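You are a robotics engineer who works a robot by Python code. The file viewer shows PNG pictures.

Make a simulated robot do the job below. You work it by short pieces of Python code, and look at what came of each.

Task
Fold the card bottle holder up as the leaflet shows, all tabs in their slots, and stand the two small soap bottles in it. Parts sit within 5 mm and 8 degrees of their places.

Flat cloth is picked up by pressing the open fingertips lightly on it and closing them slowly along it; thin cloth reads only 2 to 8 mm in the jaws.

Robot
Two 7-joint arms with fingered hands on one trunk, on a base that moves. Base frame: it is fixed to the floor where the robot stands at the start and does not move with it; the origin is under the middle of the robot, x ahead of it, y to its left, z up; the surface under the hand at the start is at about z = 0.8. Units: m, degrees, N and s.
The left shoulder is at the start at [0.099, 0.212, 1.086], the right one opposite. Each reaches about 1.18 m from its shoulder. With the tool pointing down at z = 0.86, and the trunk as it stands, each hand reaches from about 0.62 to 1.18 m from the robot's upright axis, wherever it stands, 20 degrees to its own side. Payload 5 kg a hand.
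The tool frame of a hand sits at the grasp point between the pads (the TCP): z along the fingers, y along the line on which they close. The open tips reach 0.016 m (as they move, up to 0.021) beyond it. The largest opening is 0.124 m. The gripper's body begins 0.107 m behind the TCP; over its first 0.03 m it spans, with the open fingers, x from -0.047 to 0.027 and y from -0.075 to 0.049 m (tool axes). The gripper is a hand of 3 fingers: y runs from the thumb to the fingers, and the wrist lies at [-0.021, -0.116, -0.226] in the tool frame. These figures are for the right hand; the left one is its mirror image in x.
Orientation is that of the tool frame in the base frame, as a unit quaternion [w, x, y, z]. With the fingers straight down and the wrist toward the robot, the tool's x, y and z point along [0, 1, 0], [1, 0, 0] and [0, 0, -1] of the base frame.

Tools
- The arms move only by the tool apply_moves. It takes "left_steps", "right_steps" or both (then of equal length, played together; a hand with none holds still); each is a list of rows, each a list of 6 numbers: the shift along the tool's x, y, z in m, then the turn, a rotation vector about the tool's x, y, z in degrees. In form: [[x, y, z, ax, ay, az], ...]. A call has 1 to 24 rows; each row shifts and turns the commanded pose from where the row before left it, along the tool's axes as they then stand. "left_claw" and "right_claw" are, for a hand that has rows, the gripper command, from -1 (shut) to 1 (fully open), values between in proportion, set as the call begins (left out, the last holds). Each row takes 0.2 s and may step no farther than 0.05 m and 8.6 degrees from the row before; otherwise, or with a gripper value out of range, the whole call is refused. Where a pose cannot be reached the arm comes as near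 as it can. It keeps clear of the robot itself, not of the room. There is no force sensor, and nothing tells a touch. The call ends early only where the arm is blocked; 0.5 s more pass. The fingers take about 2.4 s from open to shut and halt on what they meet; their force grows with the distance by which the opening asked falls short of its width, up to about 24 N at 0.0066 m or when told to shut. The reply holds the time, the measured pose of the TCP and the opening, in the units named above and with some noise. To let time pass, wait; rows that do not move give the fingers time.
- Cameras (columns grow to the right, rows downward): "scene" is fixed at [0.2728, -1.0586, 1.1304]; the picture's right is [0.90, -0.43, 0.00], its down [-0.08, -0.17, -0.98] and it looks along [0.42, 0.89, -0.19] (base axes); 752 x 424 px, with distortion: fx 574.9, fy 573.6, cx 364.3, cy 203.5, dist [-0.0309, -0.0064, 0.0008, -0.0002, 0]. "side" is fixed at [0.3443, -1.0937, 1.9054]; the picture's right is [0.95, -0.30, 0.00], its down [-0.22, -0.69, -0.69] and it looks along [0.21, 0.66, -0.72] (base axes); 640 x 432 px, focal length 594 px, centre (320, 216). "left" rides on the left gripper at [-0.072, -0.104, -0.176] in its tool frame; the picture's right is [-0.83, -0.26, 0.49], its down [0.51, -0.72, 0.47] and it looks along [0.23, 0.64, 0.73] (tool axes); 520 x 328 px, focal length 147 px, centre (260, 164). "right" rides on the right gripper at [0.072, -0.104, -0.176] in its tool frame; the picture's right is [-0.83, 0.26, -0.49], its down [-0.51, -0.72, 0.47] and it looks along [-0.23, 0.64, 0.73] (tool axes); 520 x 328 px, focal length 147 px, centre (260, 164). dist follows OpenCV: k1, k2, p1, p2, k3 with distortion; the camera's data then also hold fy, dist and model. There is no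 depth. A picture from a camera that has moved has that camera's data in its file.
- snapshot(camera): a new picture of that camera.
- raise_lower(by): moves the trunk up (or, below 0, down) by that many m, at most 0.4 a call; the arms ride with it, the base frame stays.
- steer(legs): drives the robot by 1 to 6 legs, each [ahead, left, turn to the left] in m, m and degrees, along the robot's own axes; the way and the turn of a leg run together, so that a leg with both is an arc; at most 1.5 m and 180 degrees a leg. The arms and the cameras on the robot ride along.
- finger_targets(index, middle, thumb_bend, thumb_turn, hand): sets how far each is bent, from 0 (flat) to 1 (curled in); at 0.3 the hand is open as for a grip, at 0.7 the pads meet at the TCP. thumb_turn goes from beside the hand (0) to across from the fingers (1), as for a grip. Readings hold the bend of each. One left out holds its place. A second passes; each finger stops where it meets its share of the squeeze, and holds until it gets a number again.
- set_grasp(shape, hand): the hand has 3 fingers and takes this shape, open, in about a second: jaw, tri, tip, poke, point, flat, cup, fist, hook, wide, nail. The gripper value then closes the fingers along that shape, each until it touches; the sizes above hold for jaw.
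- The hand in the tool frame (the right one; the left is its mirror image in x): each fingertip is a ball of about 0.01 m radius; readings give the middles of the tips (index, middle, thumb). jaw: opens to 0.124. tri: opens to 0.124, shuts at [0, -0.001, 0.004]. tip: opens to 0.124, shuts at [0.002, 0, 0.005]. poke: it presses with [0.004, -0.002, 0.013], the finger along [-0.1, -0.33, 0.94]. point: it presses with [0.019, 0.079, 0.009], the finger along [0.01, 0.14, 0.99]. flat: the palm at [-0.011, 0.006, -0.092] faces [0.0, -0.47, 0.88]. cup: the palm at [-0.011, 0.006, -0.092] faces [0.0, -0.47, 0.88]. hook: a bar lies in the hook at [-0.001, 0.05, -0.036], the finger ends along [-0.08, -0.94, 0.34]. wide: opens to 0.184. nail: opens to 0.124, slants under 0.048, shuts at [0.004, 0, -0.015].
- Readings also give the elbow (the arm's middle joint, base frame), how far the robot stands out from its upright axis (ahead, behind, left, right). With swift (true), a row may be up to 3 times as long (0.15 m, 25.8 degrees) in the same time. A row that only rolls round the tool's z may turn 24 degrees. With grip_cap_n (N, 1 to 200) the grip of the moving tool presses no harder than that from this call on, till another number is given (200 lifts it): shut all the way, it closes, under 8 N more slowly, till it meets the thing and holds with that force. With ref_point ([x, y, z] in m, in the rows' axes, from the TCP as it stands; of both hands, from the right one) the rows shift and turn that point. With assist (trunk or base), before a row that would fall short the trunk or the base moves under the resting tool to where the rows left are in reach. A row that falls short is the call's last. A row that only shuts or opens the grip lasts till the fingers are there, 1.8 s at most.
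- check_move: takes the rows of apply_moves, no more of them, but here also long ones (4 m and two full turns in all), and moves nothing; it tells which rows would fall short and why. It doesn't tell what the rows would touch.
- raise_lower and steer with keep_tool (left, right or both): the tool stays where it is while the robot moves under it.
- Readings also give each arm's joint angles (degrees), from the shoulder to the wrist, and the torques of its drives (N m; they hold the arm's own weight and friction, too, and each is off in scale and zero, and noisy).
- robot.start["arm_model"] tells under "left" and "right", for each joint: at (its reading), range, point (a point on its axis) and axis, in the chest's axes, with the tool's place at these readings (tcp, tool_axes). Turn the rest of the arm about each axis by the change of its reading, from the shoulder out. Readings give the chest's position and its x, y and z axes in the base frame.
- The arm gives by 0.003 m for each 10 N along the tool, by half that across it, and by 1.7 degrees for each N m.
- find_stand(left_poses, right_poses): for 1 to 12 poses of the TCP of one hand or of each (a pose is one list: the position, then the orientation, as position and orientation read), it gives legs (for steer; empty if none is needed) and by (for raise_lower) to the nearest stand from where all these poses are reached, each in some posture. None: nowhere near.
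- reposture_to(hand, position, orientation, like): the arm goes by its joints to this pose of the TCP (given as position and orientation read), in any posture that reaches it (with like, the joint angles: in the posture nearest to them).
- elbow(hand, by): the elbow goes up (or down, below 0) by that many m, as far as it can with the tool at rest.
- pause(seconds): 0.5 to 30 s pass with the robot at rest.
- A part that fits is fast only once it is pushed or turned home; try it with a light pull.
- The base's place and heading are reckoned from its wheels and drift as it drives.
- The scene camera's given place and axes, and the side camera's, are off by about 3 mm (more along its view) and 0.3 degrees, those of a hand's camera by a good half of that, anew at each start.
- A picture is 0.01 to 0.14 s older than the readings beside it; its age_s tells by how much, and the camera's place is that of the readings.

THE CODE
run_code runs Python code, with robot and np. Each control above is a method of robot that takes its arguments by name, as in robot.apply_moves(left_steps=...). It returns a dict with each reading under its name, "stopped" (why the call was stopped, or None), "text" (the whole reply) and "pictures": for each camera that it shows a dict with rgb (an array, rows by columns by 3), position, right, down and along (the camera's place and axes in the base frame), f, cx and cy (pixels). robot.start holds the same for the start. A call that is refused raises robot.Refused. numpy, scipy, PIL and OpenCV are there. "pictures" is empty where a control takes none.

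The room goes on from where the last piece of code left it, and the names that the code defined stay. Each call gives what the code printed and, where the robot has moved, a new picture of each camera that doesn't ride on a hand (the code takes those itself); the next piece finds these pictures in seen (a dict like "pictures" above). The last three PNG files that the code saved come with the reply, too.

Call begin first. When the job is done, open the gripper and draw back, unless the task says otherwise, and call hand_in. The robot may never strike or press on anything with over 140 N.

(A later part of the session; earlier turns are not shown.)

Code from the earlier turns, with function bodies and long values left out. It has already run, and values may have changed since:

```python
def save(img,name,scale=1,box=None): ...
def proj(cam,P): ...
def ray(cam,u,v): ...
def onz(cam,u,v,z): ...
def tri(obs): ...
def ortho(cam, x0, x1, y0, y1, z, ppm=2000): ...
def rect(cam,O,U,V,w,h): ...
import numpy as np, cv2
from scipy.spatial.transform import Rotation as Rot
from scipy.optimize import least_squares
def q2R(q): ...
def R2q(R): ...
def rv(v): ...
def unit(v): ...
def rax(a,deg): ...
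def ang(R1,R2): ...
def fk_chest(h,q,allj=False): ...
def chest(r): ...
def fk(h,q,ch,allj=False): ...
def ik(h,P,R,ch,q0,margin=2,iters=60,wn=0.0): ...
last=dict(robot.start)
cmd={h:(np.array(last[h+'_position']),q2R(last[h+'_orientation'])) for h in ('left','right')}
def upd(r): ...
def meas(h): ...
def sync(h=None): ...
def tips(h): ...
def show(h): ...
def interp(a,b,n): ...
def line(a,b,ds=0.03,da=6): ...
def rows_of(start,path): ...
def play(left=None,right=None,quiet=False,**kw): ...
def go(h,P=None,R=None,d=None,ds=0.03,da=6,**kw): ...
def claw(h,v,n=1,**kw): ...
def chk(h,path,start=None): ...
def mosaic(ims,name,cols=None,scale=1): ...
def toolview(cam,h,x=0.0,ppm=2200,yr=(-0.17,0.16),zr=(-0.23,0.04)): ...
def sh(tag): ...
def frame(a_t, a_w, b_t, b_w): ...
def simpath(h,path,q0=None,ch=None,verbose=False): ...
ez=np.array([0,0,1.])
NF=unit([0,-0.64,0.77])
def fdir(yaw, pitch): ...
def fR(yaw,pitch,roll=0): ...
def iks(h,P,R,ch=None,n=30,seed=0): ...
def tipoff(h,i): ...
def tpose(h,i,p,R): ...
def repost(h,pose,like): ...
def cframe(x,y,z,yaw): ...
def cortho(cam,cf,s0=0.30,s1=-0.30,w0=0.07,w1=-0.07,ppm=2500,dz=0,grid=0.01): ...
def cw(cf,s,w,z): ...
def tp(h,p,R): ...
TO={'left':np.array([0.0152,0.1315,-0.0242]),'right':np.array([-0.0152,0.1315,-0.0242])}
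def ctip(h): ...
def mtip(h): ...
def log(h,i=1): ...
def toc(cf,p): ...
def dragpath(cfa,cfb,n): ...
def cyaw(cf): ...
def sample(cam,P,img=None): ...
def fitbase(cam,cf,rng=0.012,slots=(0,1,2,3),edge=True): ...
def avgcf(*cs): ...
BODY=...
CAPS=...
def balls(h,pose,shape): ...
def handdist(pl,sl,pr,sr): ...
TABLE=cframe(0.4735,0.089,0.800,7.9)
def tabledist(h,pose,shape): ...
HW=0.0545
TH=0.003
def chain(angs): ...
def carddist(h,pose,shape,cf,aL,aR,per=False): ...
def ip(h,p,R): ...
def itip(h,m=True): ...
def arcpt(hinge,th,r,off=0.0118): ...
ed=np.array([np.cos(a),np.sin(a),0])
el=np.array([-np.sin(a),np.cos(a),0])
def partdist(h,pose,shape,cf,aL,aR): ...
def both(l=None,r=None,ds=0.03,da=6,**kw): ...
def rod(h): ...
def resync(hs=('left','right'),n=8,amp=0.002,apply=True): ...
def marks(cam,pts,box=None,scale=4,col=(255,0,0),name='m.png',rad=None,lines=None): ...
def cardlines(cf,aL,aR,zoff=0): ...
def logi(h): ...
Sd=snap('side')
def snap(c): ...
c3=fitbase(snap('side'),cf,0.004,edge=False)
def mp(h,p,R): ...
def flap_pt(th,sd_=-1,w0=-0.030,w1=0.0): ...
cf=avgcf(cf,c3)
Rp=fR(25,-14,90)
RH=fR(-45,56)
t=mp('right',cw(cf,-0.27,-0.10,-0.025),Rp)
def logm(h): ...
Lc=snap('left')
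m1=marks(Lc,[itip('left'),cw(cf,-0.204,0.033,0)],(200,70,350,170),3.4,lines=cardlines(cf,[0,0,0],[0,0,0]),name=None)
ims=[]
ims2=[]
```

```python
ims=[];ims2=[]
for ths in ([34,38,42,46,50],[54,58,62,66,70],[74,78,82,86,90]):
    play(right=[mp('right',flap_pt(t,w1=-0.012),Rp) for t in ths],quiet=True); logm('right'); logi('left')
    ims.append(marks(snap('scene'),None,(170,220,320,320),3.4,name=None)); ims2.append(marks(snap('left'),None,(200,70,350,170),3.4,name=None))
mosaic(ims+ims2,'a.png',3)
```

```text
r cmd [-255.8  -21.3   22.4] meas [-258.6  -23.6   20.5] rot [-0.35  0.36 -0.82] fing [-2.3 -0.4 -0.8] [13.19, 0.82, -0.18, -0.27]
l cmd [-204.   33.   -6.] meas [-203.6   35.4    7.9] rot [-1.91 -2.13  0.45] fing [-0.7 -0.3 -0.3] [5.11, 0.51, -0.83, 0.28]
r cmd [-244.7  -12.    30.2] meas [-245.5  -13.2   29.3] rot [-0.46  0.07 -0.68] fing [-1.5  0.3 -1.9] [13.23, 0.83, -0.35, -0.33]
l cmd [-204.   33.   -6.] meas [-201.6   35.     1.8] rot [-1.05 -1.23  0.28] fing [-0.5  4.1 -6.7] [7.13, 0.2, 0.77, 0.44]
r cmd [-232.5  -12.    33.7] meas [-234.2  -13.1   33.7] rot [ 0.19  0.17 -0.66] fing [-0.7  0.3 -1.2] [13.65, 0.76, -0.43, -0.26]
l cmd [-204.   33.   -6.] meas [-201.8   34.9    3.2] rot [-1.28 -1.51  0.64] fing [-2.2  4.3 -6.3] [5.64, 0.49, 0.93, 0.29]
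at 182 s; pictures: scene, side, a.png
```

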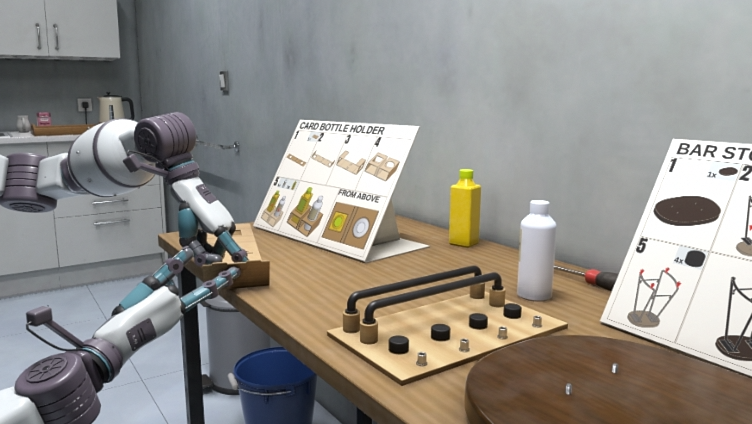

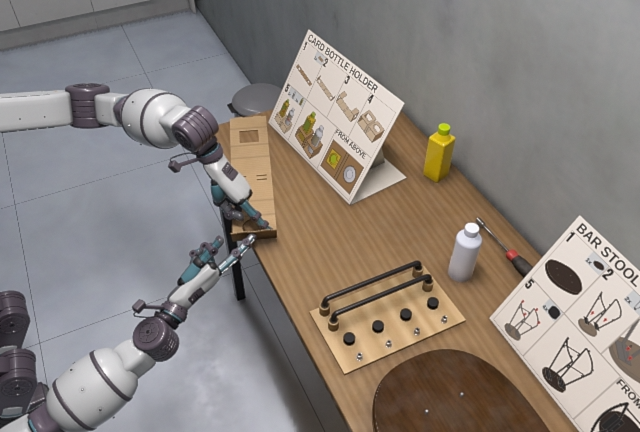

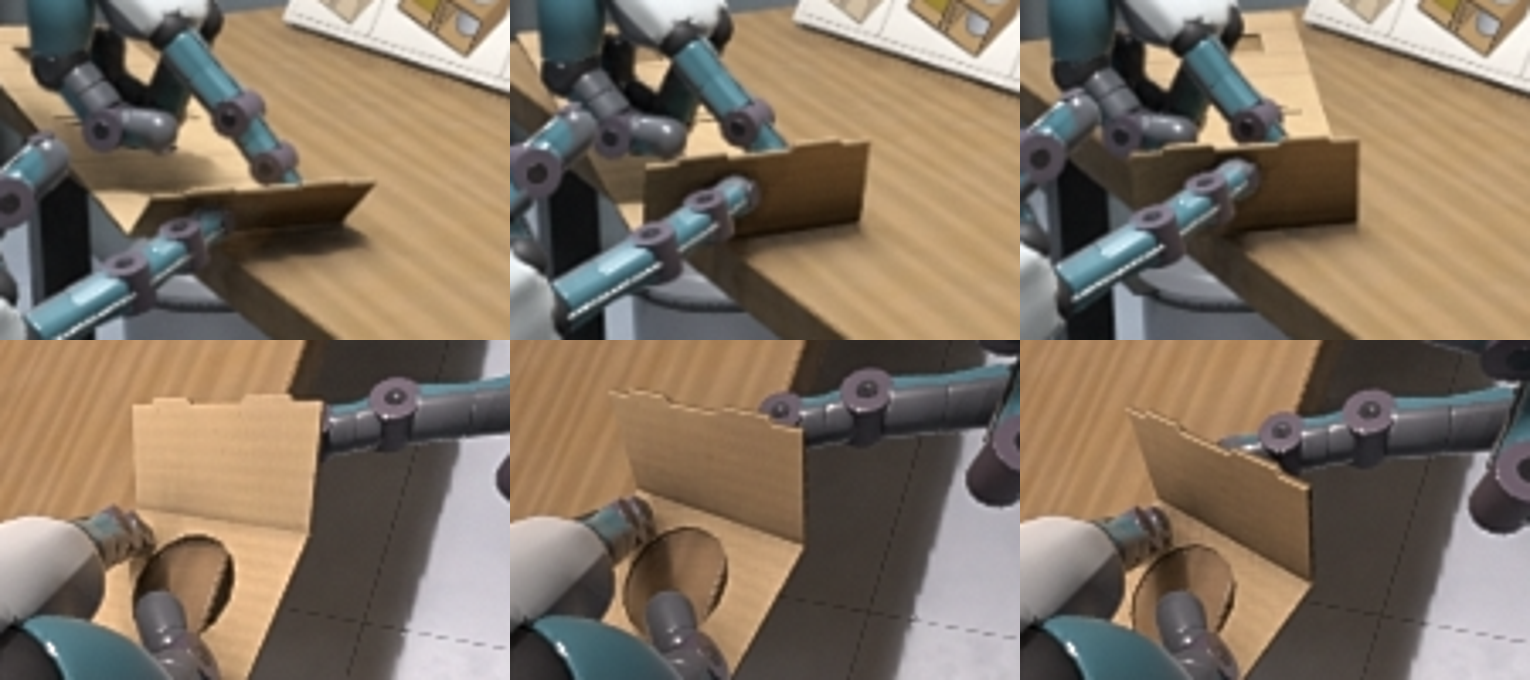

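```python
B1=(snap('left'),snap('side'),snap('right'))
play(right=[mp('right',flap_pt(t,w0=-0.012,w1=-0.012)+ez*max(0,(70-t)*0.0003),Rp) for t in (85,80,75,70,60,50,40)],quiet=True); logm('right')
B2=(snap('left'),snap('side'),snap('right'))
cg=cframe(*cw(cf,0.0,0.045,0),-9)
mosaic([cortho(c,cg,w0=0.1,w1=-0.1) for c in (B1[1],B2[1],B2[2])],'a.png',1)
mosaic([marks(c,None,(200,70,350,170),5,name=None) for c in (B1[0],B2[0])],'b.png')
```

```text
r cmd [-260.3  -12.    25.9] meas [-258.2  -12.2   25.8] rot [ 0.05 -0.14 -0.18] fing [ 0.3 -0.2 -0.1] [12.25, 0.64, 0.03, -0.19]
at 185 s; pictures: scene, side, a.png, b.png
```

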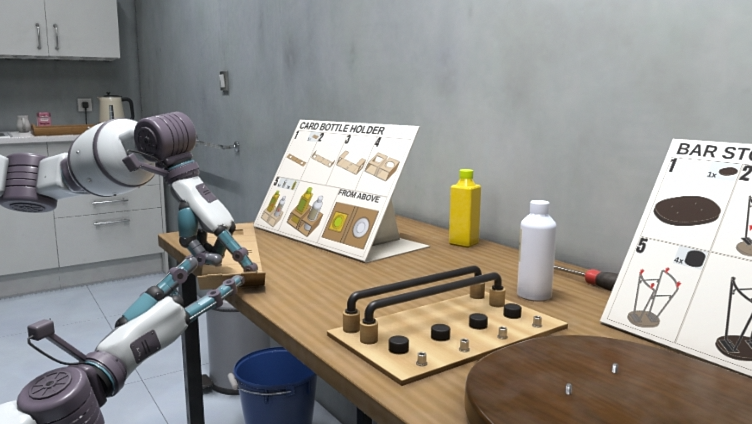

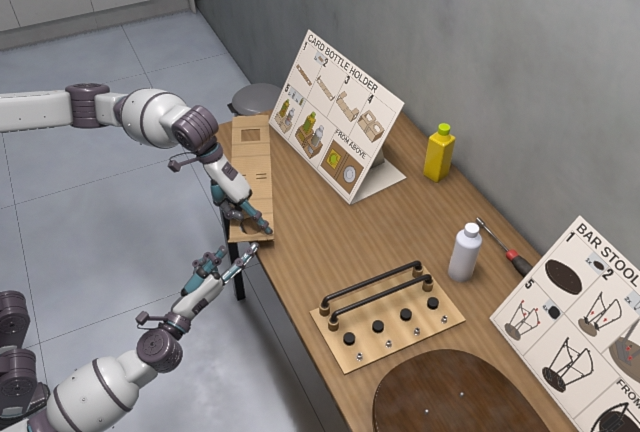

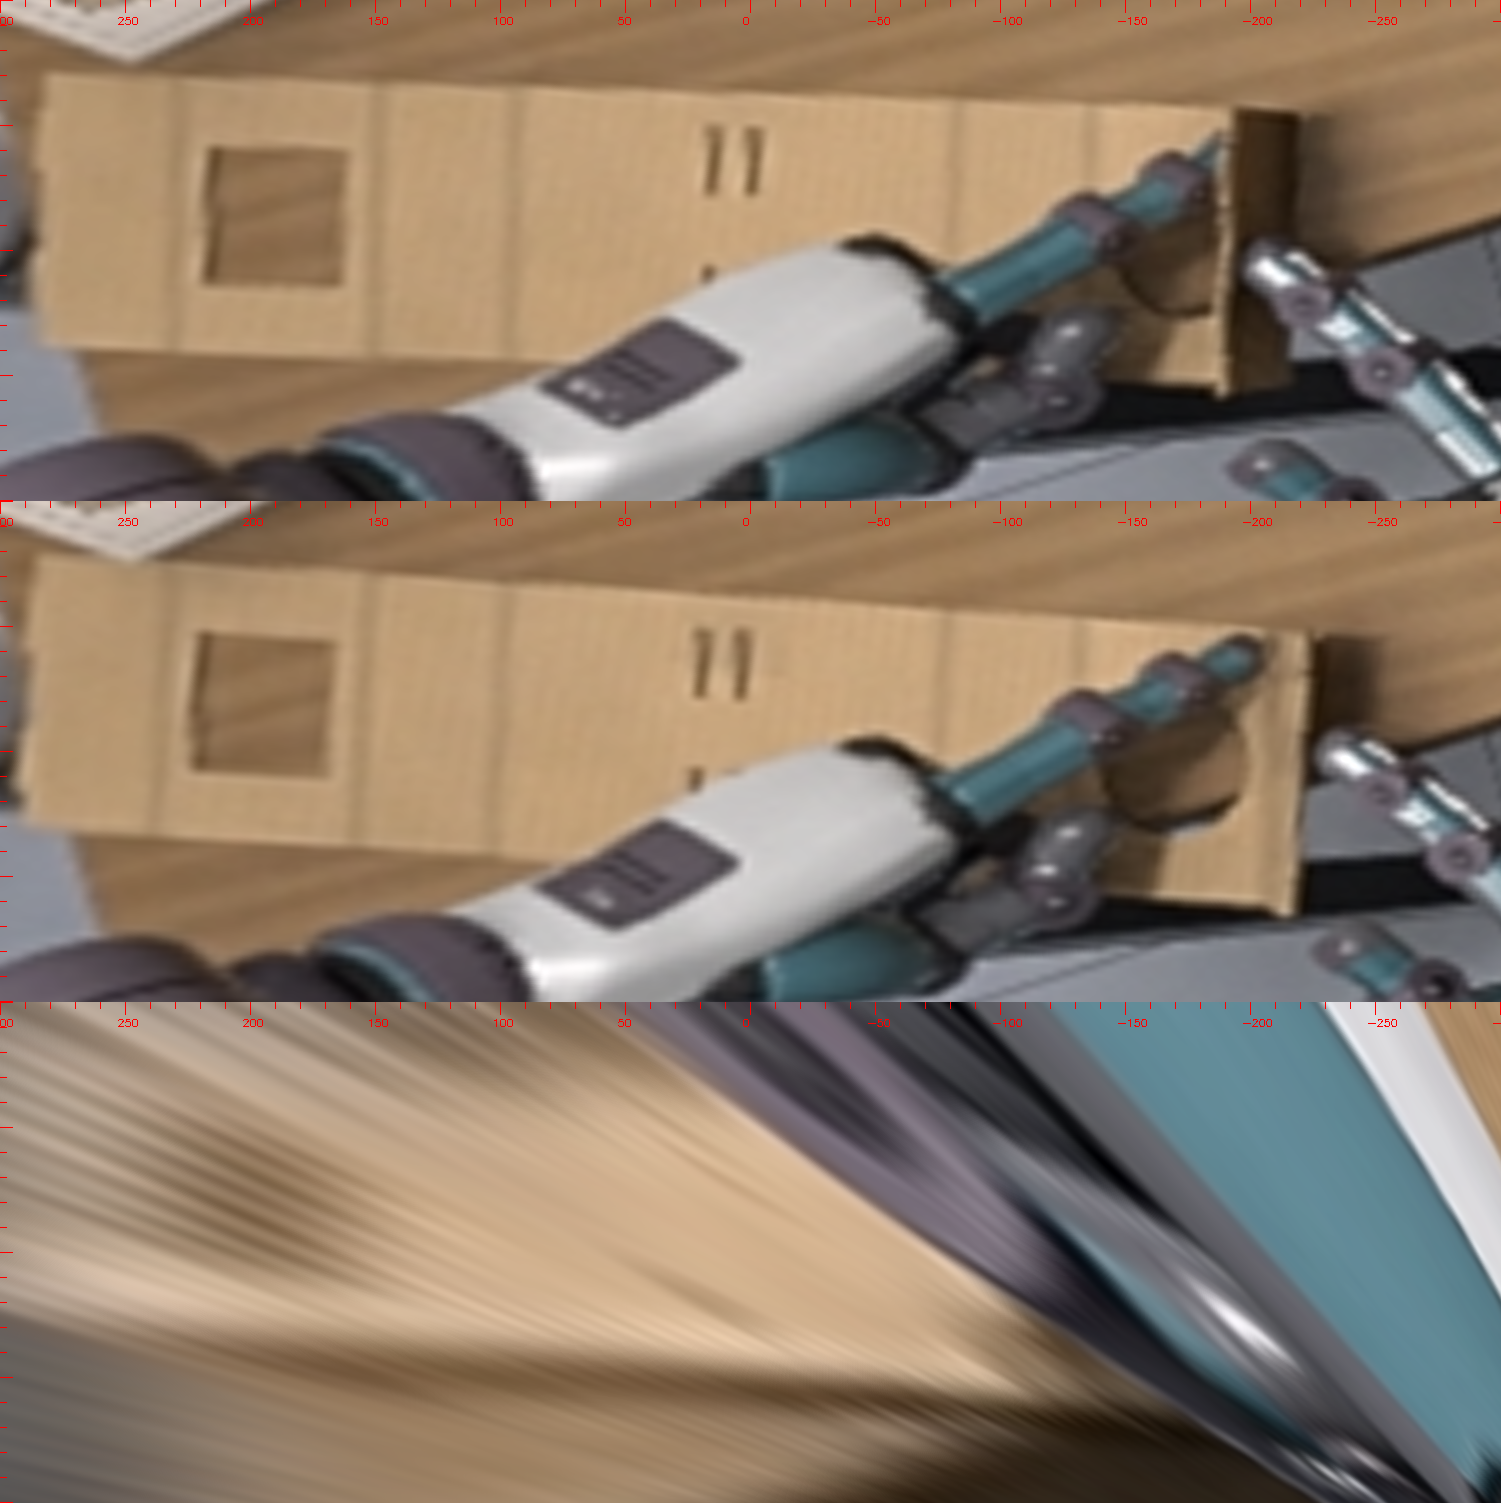

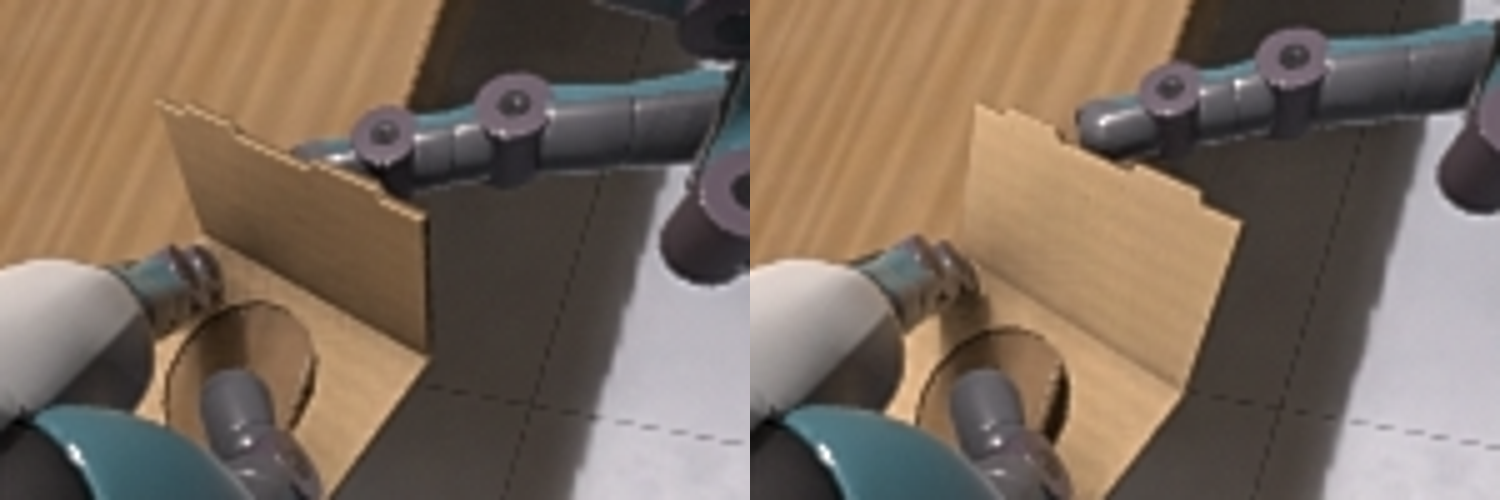

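```python
both(r=(cmd['right'][0]-0.03*el-0.0*ed+0.01*ez,Rp),ds=0.008,quiet=True)
both(l=(cmd['left'][0]+0.045*ez,RH),ds=0.005,quiet=True)
B3=(snap('left'),snap('side'))
cg=cframe(*cw(cg,0.011,0.007,0),-12.3)
c3=fitbase(B3[1],cg,0.006,slots=(0,1),edge=False)
mosaic([cortho(B3[1],cg,w0=0.1,w1=-0.1)],'a.png',1)
mosaic([marks(B3[0],None,(200,70,350,200),5,name=None,lines=cardlines(cg,[0,0,0],[0,0,45])),marks(B2[0],None,(200,70,350,200),5,name=None,lines=cardlines(cg,[0,0,0],[0,0,45]))],'b.png')
```

```text
base [0.5294 0.1149 0.803 ] -16.1 shift w,s,yaw [ 0.17  6.85 -3.8 ] score -85.7
at 189 s; pictures: scene, side, a.png, b.png
```

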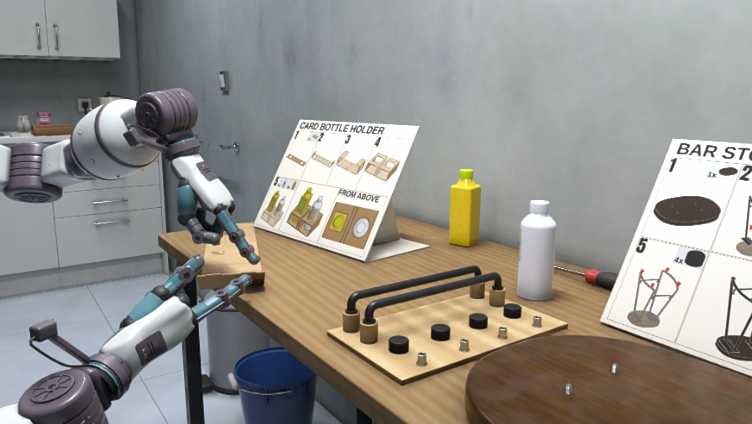

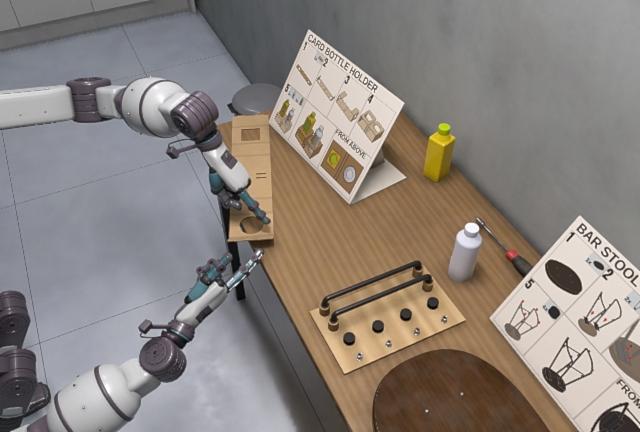

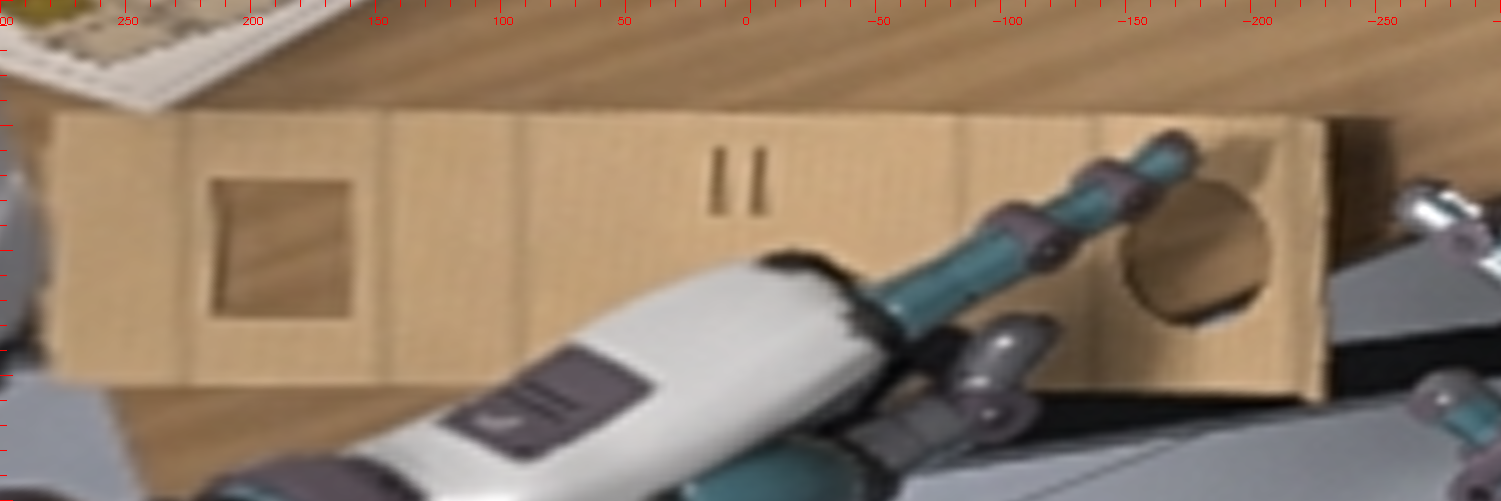

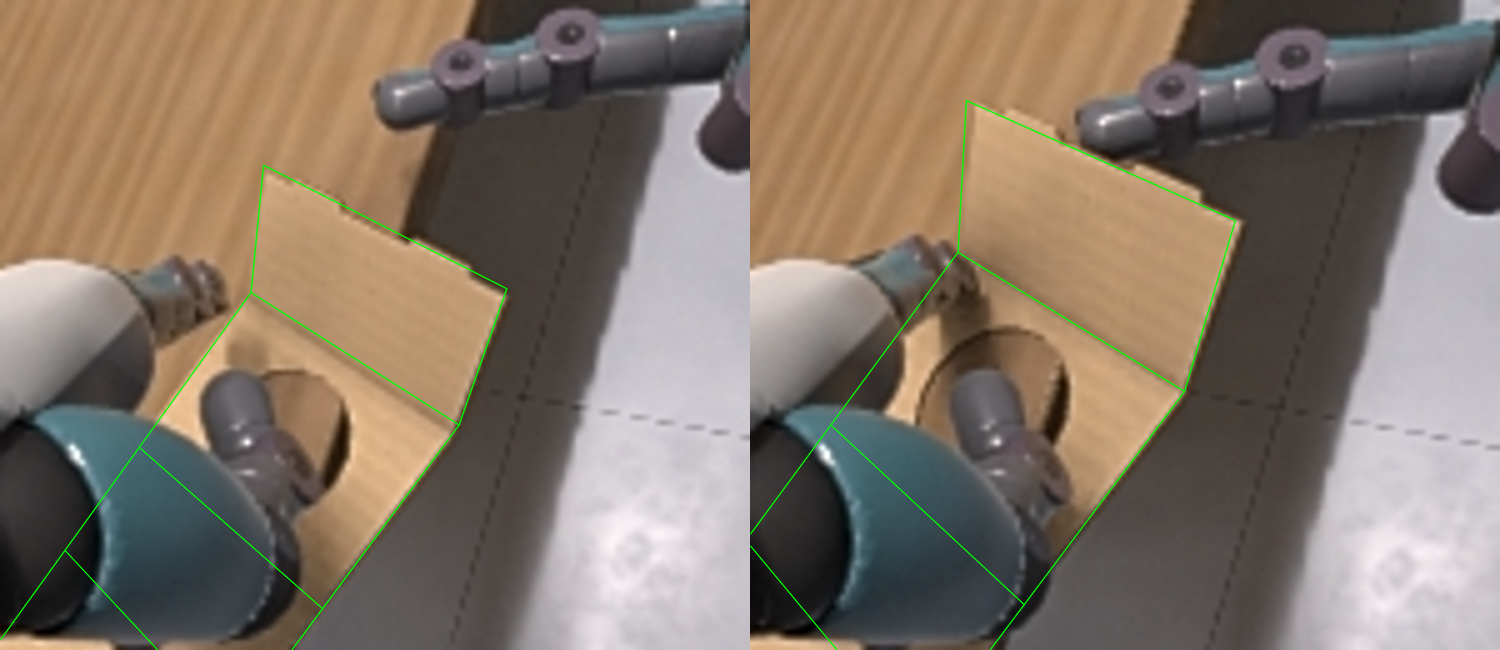

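```python
def cpt(cf,sd_,angs,k,w,frac=1.0,face=0.0):
    # point on the chain: k=0..3 hinge index (3 = end); face: +1 inner(top) face, -1 outer face
    c=chain(angs); a=np.radians(sum(angs[:k])); p=c[k] if frac==1 else c[k-1]+(c[k]-c[k-1])*frac
    p=p+face*TH/2*np.array([-np.sin(a),np.cos(a)])
    return cw(cf,sd_*p[0],w,p[1])
def fitpts(cf,aL,aR,obs,free,fixbase=False):
    # obs: (cam,u,v,side,k,w,face); free: list of (side,idx)
    def unpack(x):
        c=cf if fixbase else cframe(*(cf[0]+cf[1]@np.array([x[0],x[1],0])/1000),cyaw(cf)+x[2]); A={1:list(aL),-1:list(aR)}
        for j,(s_,i) in enumerate(free): A[s_][i]=x[3+j]
        return c,A
    def res(x):
        c,A=unpack(x); return np.concatenate([proj(cam,cpt(c,s_,A[s_],k,w,face=f))[0]-[u,v] for cam,u,v,s_,k,w,f in obs]+[x[:3]*0.01])
    x0=np.r_[0,0,0,[({1:aL,-1:aR}[s_])[i] for s_,i in free]].astype(float); o=least_squares(res,x0)
    c,A=unpack(o.x); print(np.round(c[0],4),round(cyaw(c),2),np.round(A[1],1),np.round(A[-1],1),'res',np.round(o.fun[:-3],1)); return c,A
px=lambda x,y,box,s:(box[0]+x/s,box[1]+y/s)
bx=(200,70)
def ob(cam,P4,bx,s): return [(cam,*px(*P4[0],bx,s),-1,3,HW,1),(cam,*px(*P4[1],bx,s),-1,3,-HW,1),(cam,*px(*P4[2],bx,s),-1,2,HW,1),(cam,*px(*P4[3],bx,s),-1,2,-HW,1)]
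fitpts(cg,[0,0,0],[0,0,70],ob(B1[0],[(156,103),(424,223),(204,233),(429,356)],bx,5),[(-1,2)])
fitpts(cg,[0,0,0],[0,0,70],ob(B2[0],[(976-750,104),(1241-750,223),(962-750,252),(1184-750,388)],bx,5),[(-1,2)])
fitpts(cg,[0,0,0],[0,0,70],ob(B3[0],[(263,169),(503,293),(254,292),(459,428)],bx,5),[(-1,2)])
cf=cframe(*cw(cg,0.004,-0.0,0),-12.6)
print(cf[0], toc(TABLE,cw(cf,-0.205,-HW,0)),toc(TABLE,cw(cf,-0.185,-0.042,0)))
```

```text
[0.5273 0.1036 0.803 ] -10.72 [0 0 0] [ 0.   0.  68.9] res [-0.1 -0.  -0.3 -0.4 -0.2 -0.3  0.5  0.6]
[0.5276 0.1083 0.803 ] -12.61 [0 0 0] [ 0.   0.  41.2] res [-0.5 -0.7  0.4 -0.2 -0.8 -0.3  0.3  0.8]
[0.5282 0.1085 0.803 ] -12.79 [0 0 0] [ 0.  0. 46.] res [-0.3 -0.4  0.4  0.4 -0.6 -0.1  0.1 -0.2]
[0.5286 0.1121 0.803 ] [-0.1576 -0.0651  0.003 ] [-0.1433 -0.0464  0.003 ]
at 189 s; pictures: none, as the robot has not moved
```

```python
both(l=ip('left',cw(cf,-0.08,-0.03,0.09),RH),quiet=True)
e0=cw(cf,-0.200,-HW,-0.0005)
Rq=fR(5,-5,90)
both(r=mp('right',ctip('right')-0.07*ed,Rp),quiet=True)
both(r=mp('right',e0-0.035*ed,Rq))
print(carddist('right',mp('right',e0-0.009*ed,Rq),'mrod',cf,[0,0,0],[0,0,45]),tabledist('right',mp('right',e0+0.014*ed,Rq),'mrod'))
both(r=mp('right',e0-0.014*ed,Rq),ds=0.01,quiet=True)
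a1=marks(snap('scene'),None,(170,220,320,320),5,name=None)
both(r=mp('right',e0+0.014*ed,Rq),ds=0.003,quiet=True); logm('right')
a2=marks(snap('scene'),None,(170,220,320,320),5,name=None)
both(r=mp('right',e0-0.04*ed,Rq),ds=0.01,quiet=True)
mosaic([a1,a2],'b.png')
cg=cframe(*cw(cf,0.0,0.009,0),-8.5)
Lc,Sd=snap('left'),snap('side')
mosaic([cortho(c,cg,w0=0.09,w1=-0.09) for c in (Lc,Sd)],'a.png',1)
```

```text
right P [0.2904 0.0048 0.8108] err mm [ 0.6 -0.2  0.6] rot [-0.4  0.1  0.2] w 0.0731 q [37.1, 45.0, -36.9, 130.8, 130.3, 33.3, -10.2]
[(-2.1, 'R2', 'middle'), (8.8, 'R3', 'middle'), (50.2, 'R1', 'middle')] (8.0, 'middle')
r cmd [-195.1  -41.4   -0.5] meas [-194.5  -40.5   -0.4] rot [-0.39  0.02  0.18] fing [ 0.3 -0.2 -0.1] [11.2, -0.99, -0.33, -0.24]
at 199 s; pictures: scene, side, b.png, a.png
```

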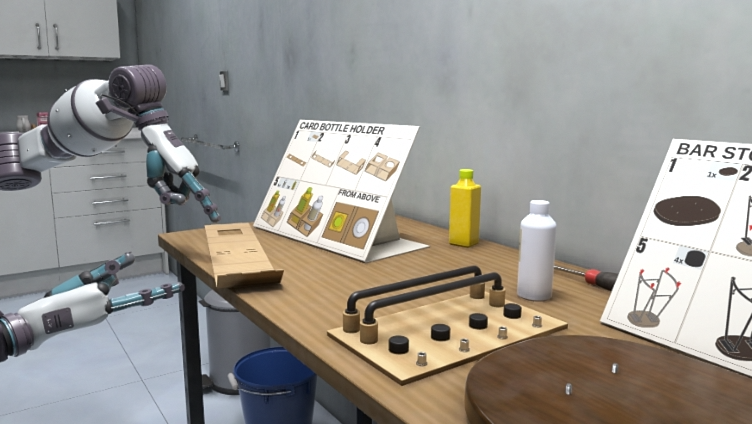

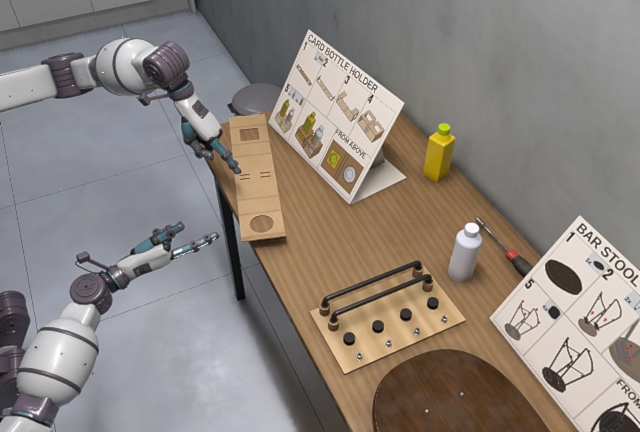

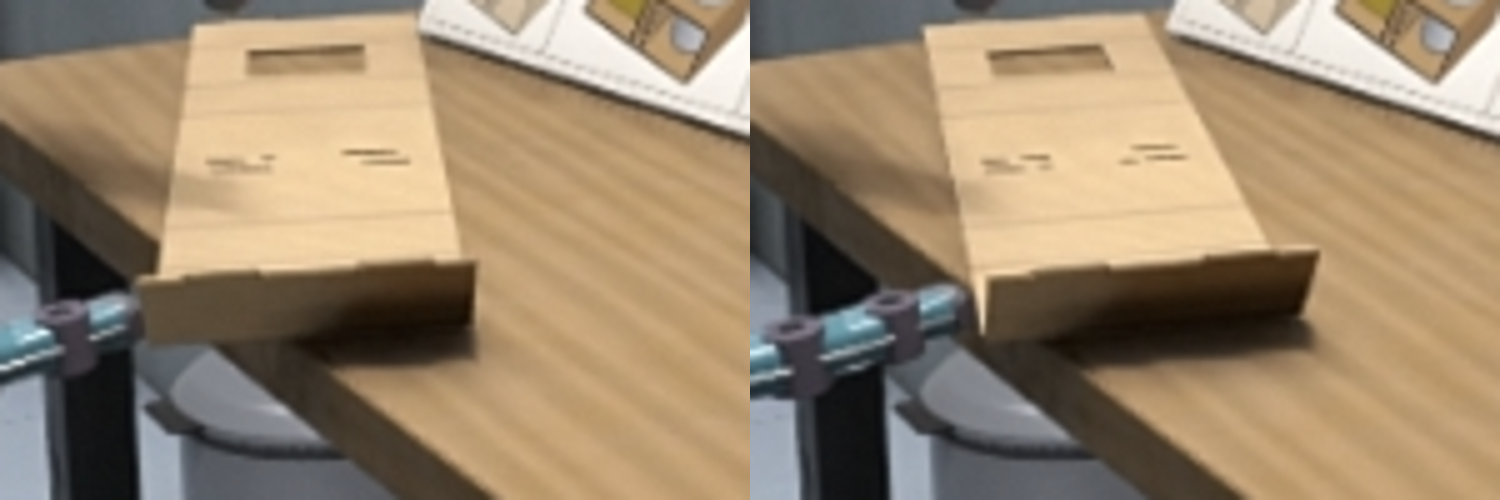

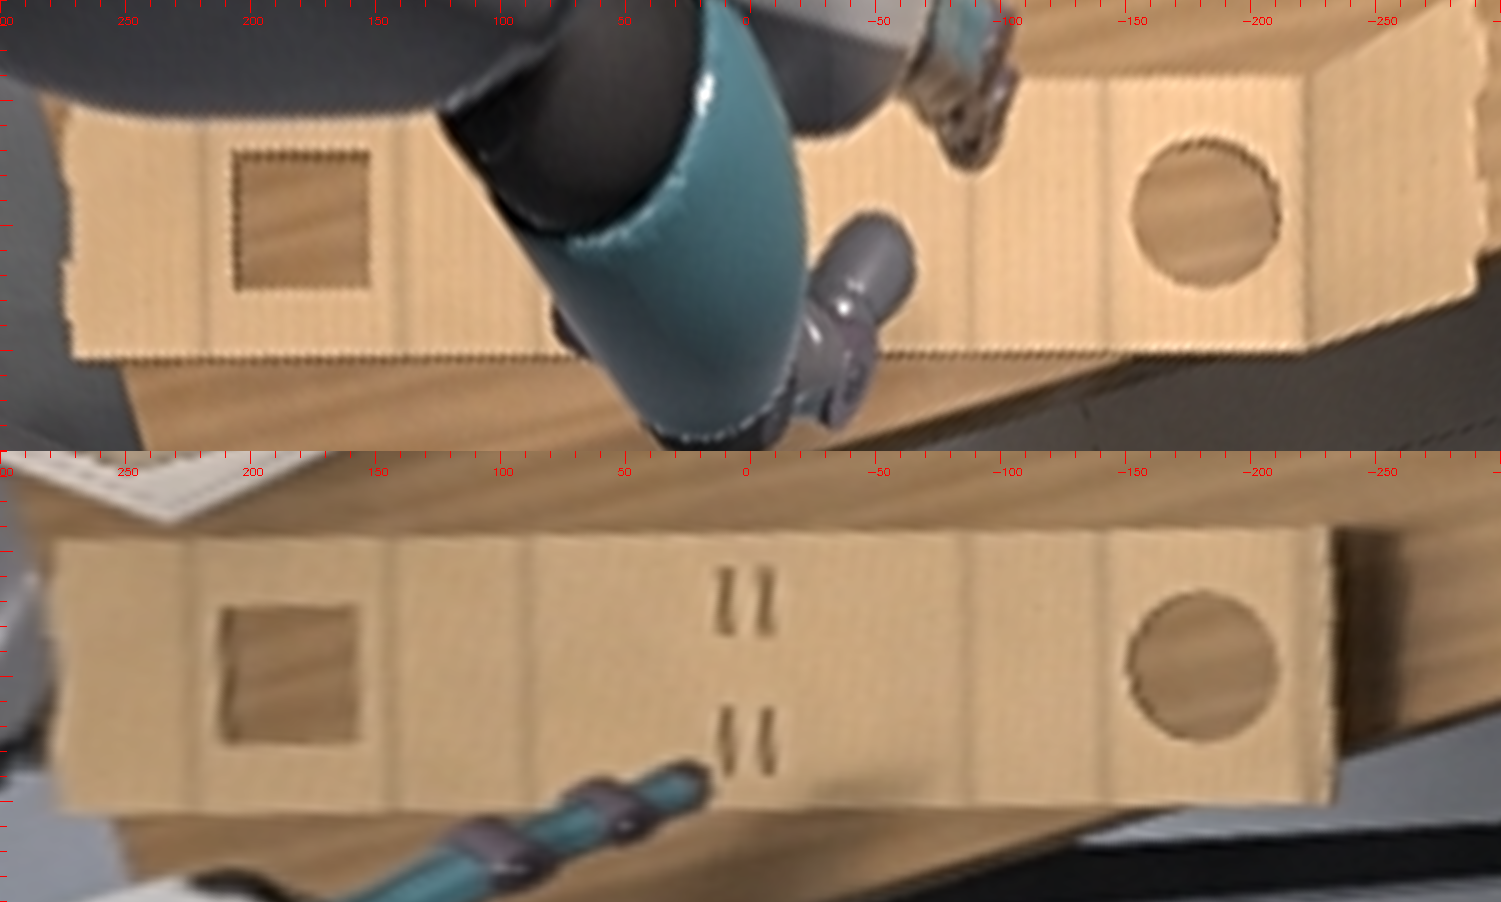

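```python
cf=avgcf(fitbase(Sd,cg,0.004,edge=False),cframe(*cw(cg,-0.0015,0.0035,0),-8.15))
RH=fR(-75,52); Rp=fR(8,0,90)
hp=cw(cf,-0.183,-0.041,0.009); hold=ip('left',hp,RH); print(toc(TABLE,hp))
def flap_pt(th,sd_=-1,w=-0.041):
    r=0.046-0.00012*(th-45); o=arcpt(chain([0,0,0])[2],th,r,0.0105)
    return cw(cf,sd_*o[0],w,o[1])
print(partdist('left',hold,'rod',cf,[0,0,0],[0,0,125])); print(np.round(simpath('left',line(cmd['left'],hold))[-1],1))
for th in (30,45,65,90,110,125,135):
    p=mp('right',flap_pt(th),Rp)
    print('  ',th,handdist(hold,'rod',p,'mrodx'),handdist(hold,'rod',p,'mrod'),tabledist('right',p,'mrod'),carddist('right',p,'mrodx',cf,[0,0,0],[0,0,max(th,0)])[:1],carddist('left',hold,'rod',cf,[0,0,0],[0,0,th])[1:2])
```

```text
base [0.5396 0.1114 0.803 ] -7.74 shift w,s,yaw [1.99 1.53 0.76] score -73.5
[-0.1534 -0.0206  0.012 ]
[('index', (-2.0, 1.0)), ('m2', (20.0, 23.0)), ('m1', (20.0, 23.0)), ('th3', (33.4, 25.1))]
[104.9  21.4 -61.8  85.7  75.5 -83.7 -17.8   0. ]
   30 (103.8, 'index', 'i1') (64.3, 'index', 'middle') (10.4, 'middle') [(66.9, 'R3', 'th2')] [(20.0, 'R1', 'm1')]
   45 (101.6, 'index', 'i1') (58.8, 'index', 'middle') (18.4, 'middle') [(66.9, 'R3', 'th2')] [(20.0, 'R1', 'm1')]
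   65 (95.9, 'index', 'i1') (49.8, 'index', 'middle') (26.9, 'middle') [(67.2, 'R3', 'th2')] [(20.0, 'R1', 'm1')]
   90 (86.2, 'index', 'i1') (36.4, 'index', 'middle') (31.7, 'middle') [(69.0, 'R3', 'th2')] [(20.0, 'R1', 'm1')]
   110 (78.1, 'index', 'i1') (24.5, 'index', 'middle') (30.5, 'middle') [(71.7, 'R3', 'th2')] [(20.0, 'R1', 'm1')]
   125 (73.1, 'index', 'i1') (15.0, 'index', 'middle') (26.8, 'middle') [(73.8, 'R3', 'i1')] [(13.4, 'R3', 'index')]
   135 (70.5, 'index', 'i1') (8.7, 'index', 'middle') (23.3, 'middle') [(74.4, 'R3', 'i1')] [(4.6, 'R3', 'index')]
at 199 s; pictures: none, as the robot has not moved
```

```python
def profile(cam,cf,s0,s1,z0=0.11,z1=-0.02,w=-HW,ppm=4000,angs=None,gamma=0.8):
    O,R=cf
    im=rect(cam,O+R@np.array([w,s0,z0]),R[:,1]*(s1-s0),R[:,2]*(z1-z0),int(round((s0-s1)*ppm))+1,int(round((z0-z1)*ppm))+1).copy()
    im=(255*(im/255.)**gamma).astype(np.uint8)
    for k in range(int(np.ceil(s1/0.01)),int(np.floor(s0/0.01))+1):
        u=int(round((s0-k*0.01)*ppm)); cv2.line(im,(u,0),(u,12 if k%5==0 else 6),(255,0,0),1)
        if k%5==0: cv2.putText(im,'%d'%(k*10),(u-8,24),0,0.35,(255,0,0))
    for k in range(int(np.ceil(z1/0.01)),int(np.floor(z0/0.01))+1):
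        v=int(round((z0-k*0.01)*ppm)); cv2.line(im,(0,v),(12 if k%5==0 else 6,v),(255,0,0),1)
    for sd_,an in (angs or {}).items():
        c=np.vstack([[0,-TH/2],chain(an)])
        for p in c: cv2.circle(im,(int(round((s0-sd_*p[0])*ppm)),int(round((z0-p[1])*ppm))),3,(0,255,0),1)
    return im
both(r=mp('right',flap_pt(25,w=-0.09),Rp),l=ip('left',hp+0.025*ez,RH))
both(l=ip('left',hp-0.011*ez,RH),ds=0.004,quiet=True); logi('left')
both(r=mp('right',flap_pt(25),Rp),ds=0.01,quiet=True); logm('right')
ims=[];ims2=[];ims3=[];C1=[]
for ths in ([30,35],[40,45,50,55,60,65,70],[75,80,85,90,95,100]):
    play(right=[mp('right',flap_pt(t),Rp) for t in ths],quiet=True); logm('right'); logi('left')
    C1.append((snap('left'),snap('right'),snap('side')))
    ims.append(marks(snap('scene'),None,(170,220,320,320),3.4,name=None)); ims2.append(marks(C1[-1][0],None,(200,70,350,170),3.4,name=None)); ims3.append(profile(C1[-1][1],cf,-0.15,-0.277,0.07,-0.015,angs={-1:[0,0,max(45,ths[-1])]}))
mosaic(ims+ims2+ims3,'a.png',3)
```

```text
left P [0.4419 0.0556 0.8362] err mm [0.5 2.1 3.2] rot [ 0.2 -0.2  0. ] w 0.0626 q [106.2, 21.1, -60.4, 85.7, 76.0, -85.8, -17.3]
right P [ 0.3035 -0.0661  0.8265] err mm [ 0.3  3.9 -1.1] rot [-0.2 -0.3  0.1] w 0.0731 q [35.2, 57.8, -30.5, 132.5, 138.9, 28.6, -3.6]
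l cmd [-183.  -41.   -2.] meas [-183.4  -39.4    7.3] rot [-1.26 -0.84  0.13] fing [0.1 0.  1.1] [6.62, 0.07, -0.15, 0.24]
r cmd [-270.3  -41.     9.4] meas [-268.2  -42.3    7.8] rot [-0.09 -0.4   0.1 ] fing [ 0.3 -0.2 -0.1] [9.17, -0.81, -0.14, -0.16]
r cmd [-266.7  -41.    17. ] meas [-265.9  -42.1   15.9] rot [-0.14 -0.33  0.05] fing [ 0.3 -0.2 -0.1] [9.26, -0.99, -0.35, -0.22]
l cmd [-183.  -41.   -2.] meas [-181.2  -41.1    5.8] rot [-0.95 -0.69 -0.21] fing [-0.8  1.3 -0.8] [6.7, -0.16, 0.46, 0.32]
r cmd [-246.6  -41.    35.3] meas [-247.6  -42.6   33.2] rot [ 0.01  0.11 -0.33] fing [-1.3  0.6 -0.9] [9.01, -1.4, -0.84, -0.3]
l cmd [-183.  -41.   -2.] meas [-182.1  -40.2    7.7] rot [-1.22 -0.96  0.23] fing [-1.4 -1.1  1.2] [6.52, -0.04, -0.27, 0.2]
r cmd [-225.5  -41.    39.1] meas [-226.2  -42.8   39.3] rot [-0.   -0.   -0.44] fing [-1.2  1.2 -1.5] [9.48, -1.22, -1.05, -0.19]
l cmd [-183.  -41.   -2.] meas [-180.5  -41.1    5.1] rot [-1.04 -0.76  0.15] fing [-1.7  2.9 -4. ] [7.34, 0.31, 0.83, 0.42]
at 210 s; pictures: scene, side, a.png
```

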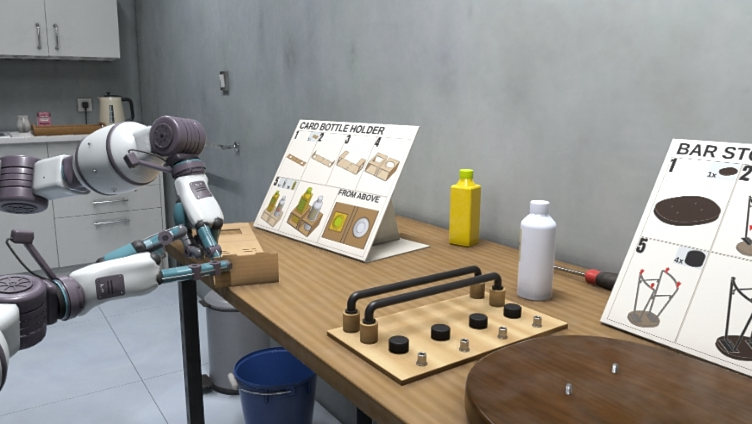

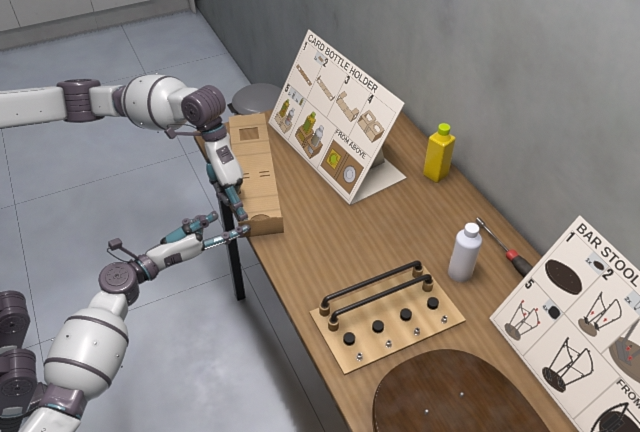

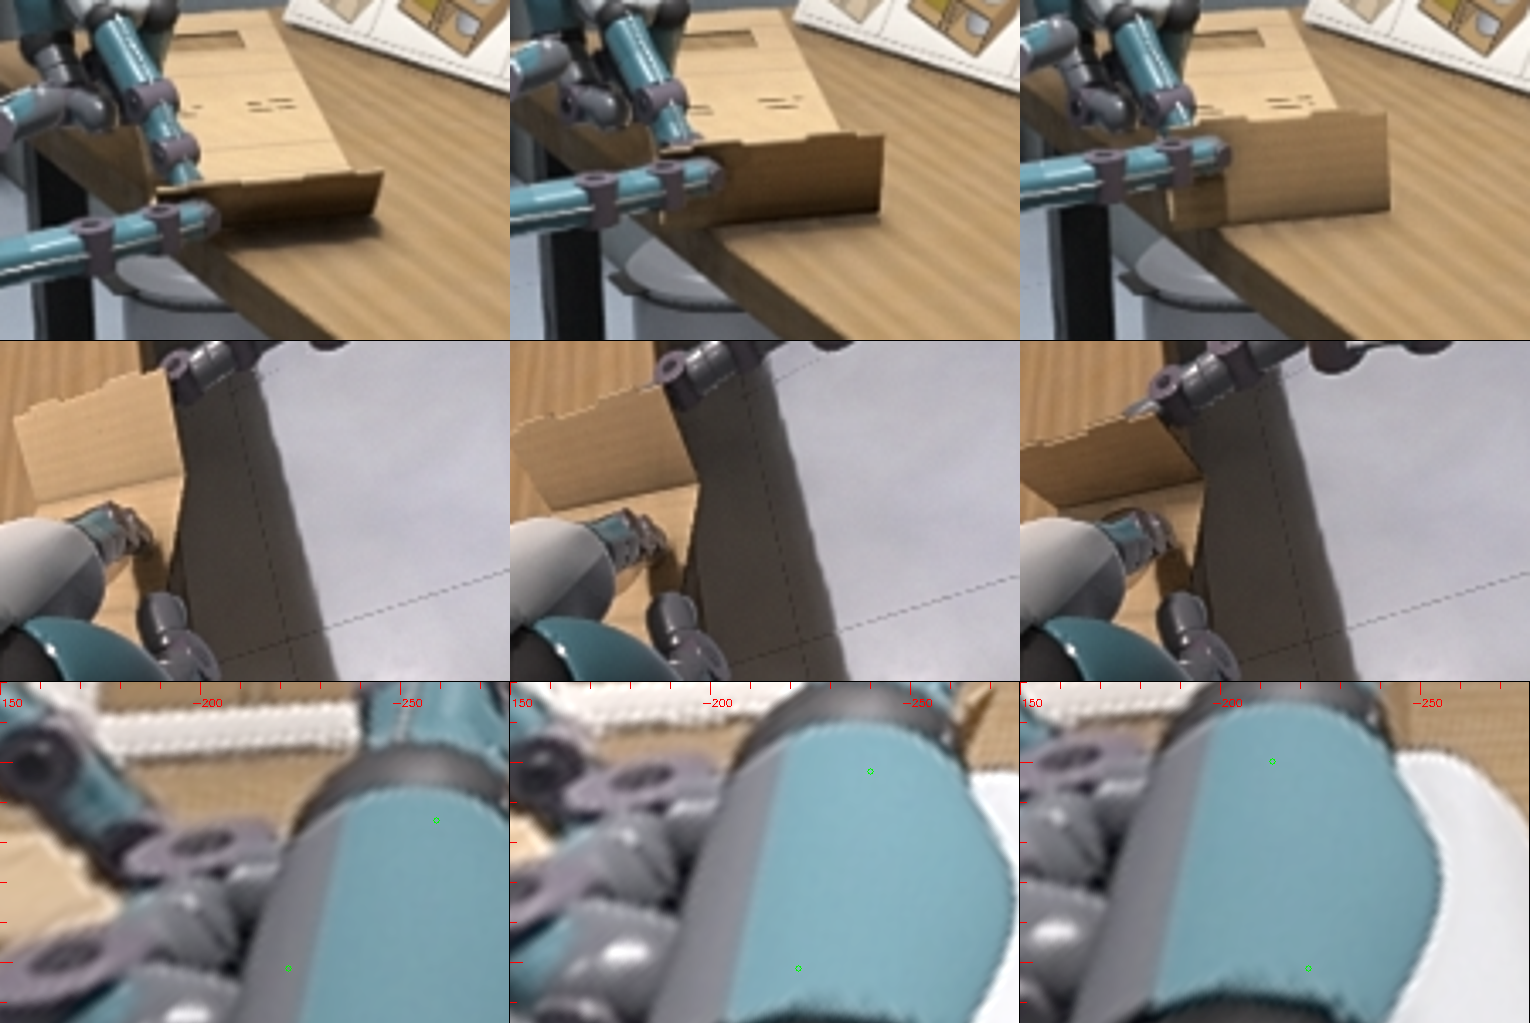

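```python
def flapsweep(cams,cf,sd_,angs,idx,rng,k=3,plot=False):
    # score the outline of panel k (ending at chain point k) against colour gradients
    out=[]
    for t in rng:
        an=list(angs); an[idx]=t; tot=[]
        for cam in cams:
            g=cv2.GaussianBlur(cam['rgb'].astype(np.float32),(0,0),0.6); sc_=[]
            segs=[[cpt(cf,sd_,an,k,w) for w in np.linspace(-HW,HW,24)]]+[[cpt(cf,sd_,an,k,w,f) for f in np.linspace(0.3,0.98,10)] for w in (-HW,HW)]
            for sg in segs:
                uv=proj(cam,np.array(sg)); d=unit(uv[-1]-uv[0]); n=np.array([-d[1],d[0]])
                f=lambda q: cv2.remap(g,(q[:,0]-.5).astype(np.float32)[None],(q[:,1]-.5).astype(np.float32)[None],cv2.INTER_LINEAR)[0]
                sc_+=list(np.minimum(np.linalg.norm(f(uv+0.7*n)-f(uv-0.7*n),axis=1),40))
            tot.append(np.mean(sc_))
        out.append(tot)
    out=np.array(out); return [float(rng[i]) for i in out.argmax(0)]
def views(an,cams,sd_=-1,scale=7,half=(36,28),center=None):
    ims=[]
    for cam in cams:
        c=proj(cam,center if center is not None else cpt(cf,sd_,an,2,0)+0.02*ez)[0].astype(int)
        box=(c[0]-half[0],c[1]-half[1],c[0]+half[0],c[1]+half[1])
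        ims.append(marks(cam,None,box,scale,name=None,lines=cardlines(cf,an if sd_>0 else AL,an if sd_<0 else AR)))
    return ims
AL=[0,0,0];AR=[0,0,0]
upd(robot.pause(seconds=2))
D1=(snap('left'),snap('side'),snap('scene')); print(flapsweep(D1,cf,-1,[0,0,0],2,np.arange(75,115,1.)))
play(right=[mp('right',flap_pt(t),Rp) for t in (95,90,85,80,75,70,65,60,55,50)],quiet=True)
D2=(snap('left'),snap('side'),snap('scene')); print(flapsweep(D2,cf,-1,[0,0,0],2,np.arange(50,90,1.)))
mosaic(views([0,0,96],D1,half=(42,32),scale=6)+views([0,0,68],D2,half=(42,32),scale=6),'a.png',3)
```

```text
[98.0, 87.0, 77.0]
[52.0, 79.0, 67.0]
at 215 s; pictures: scene, side, a.png
```

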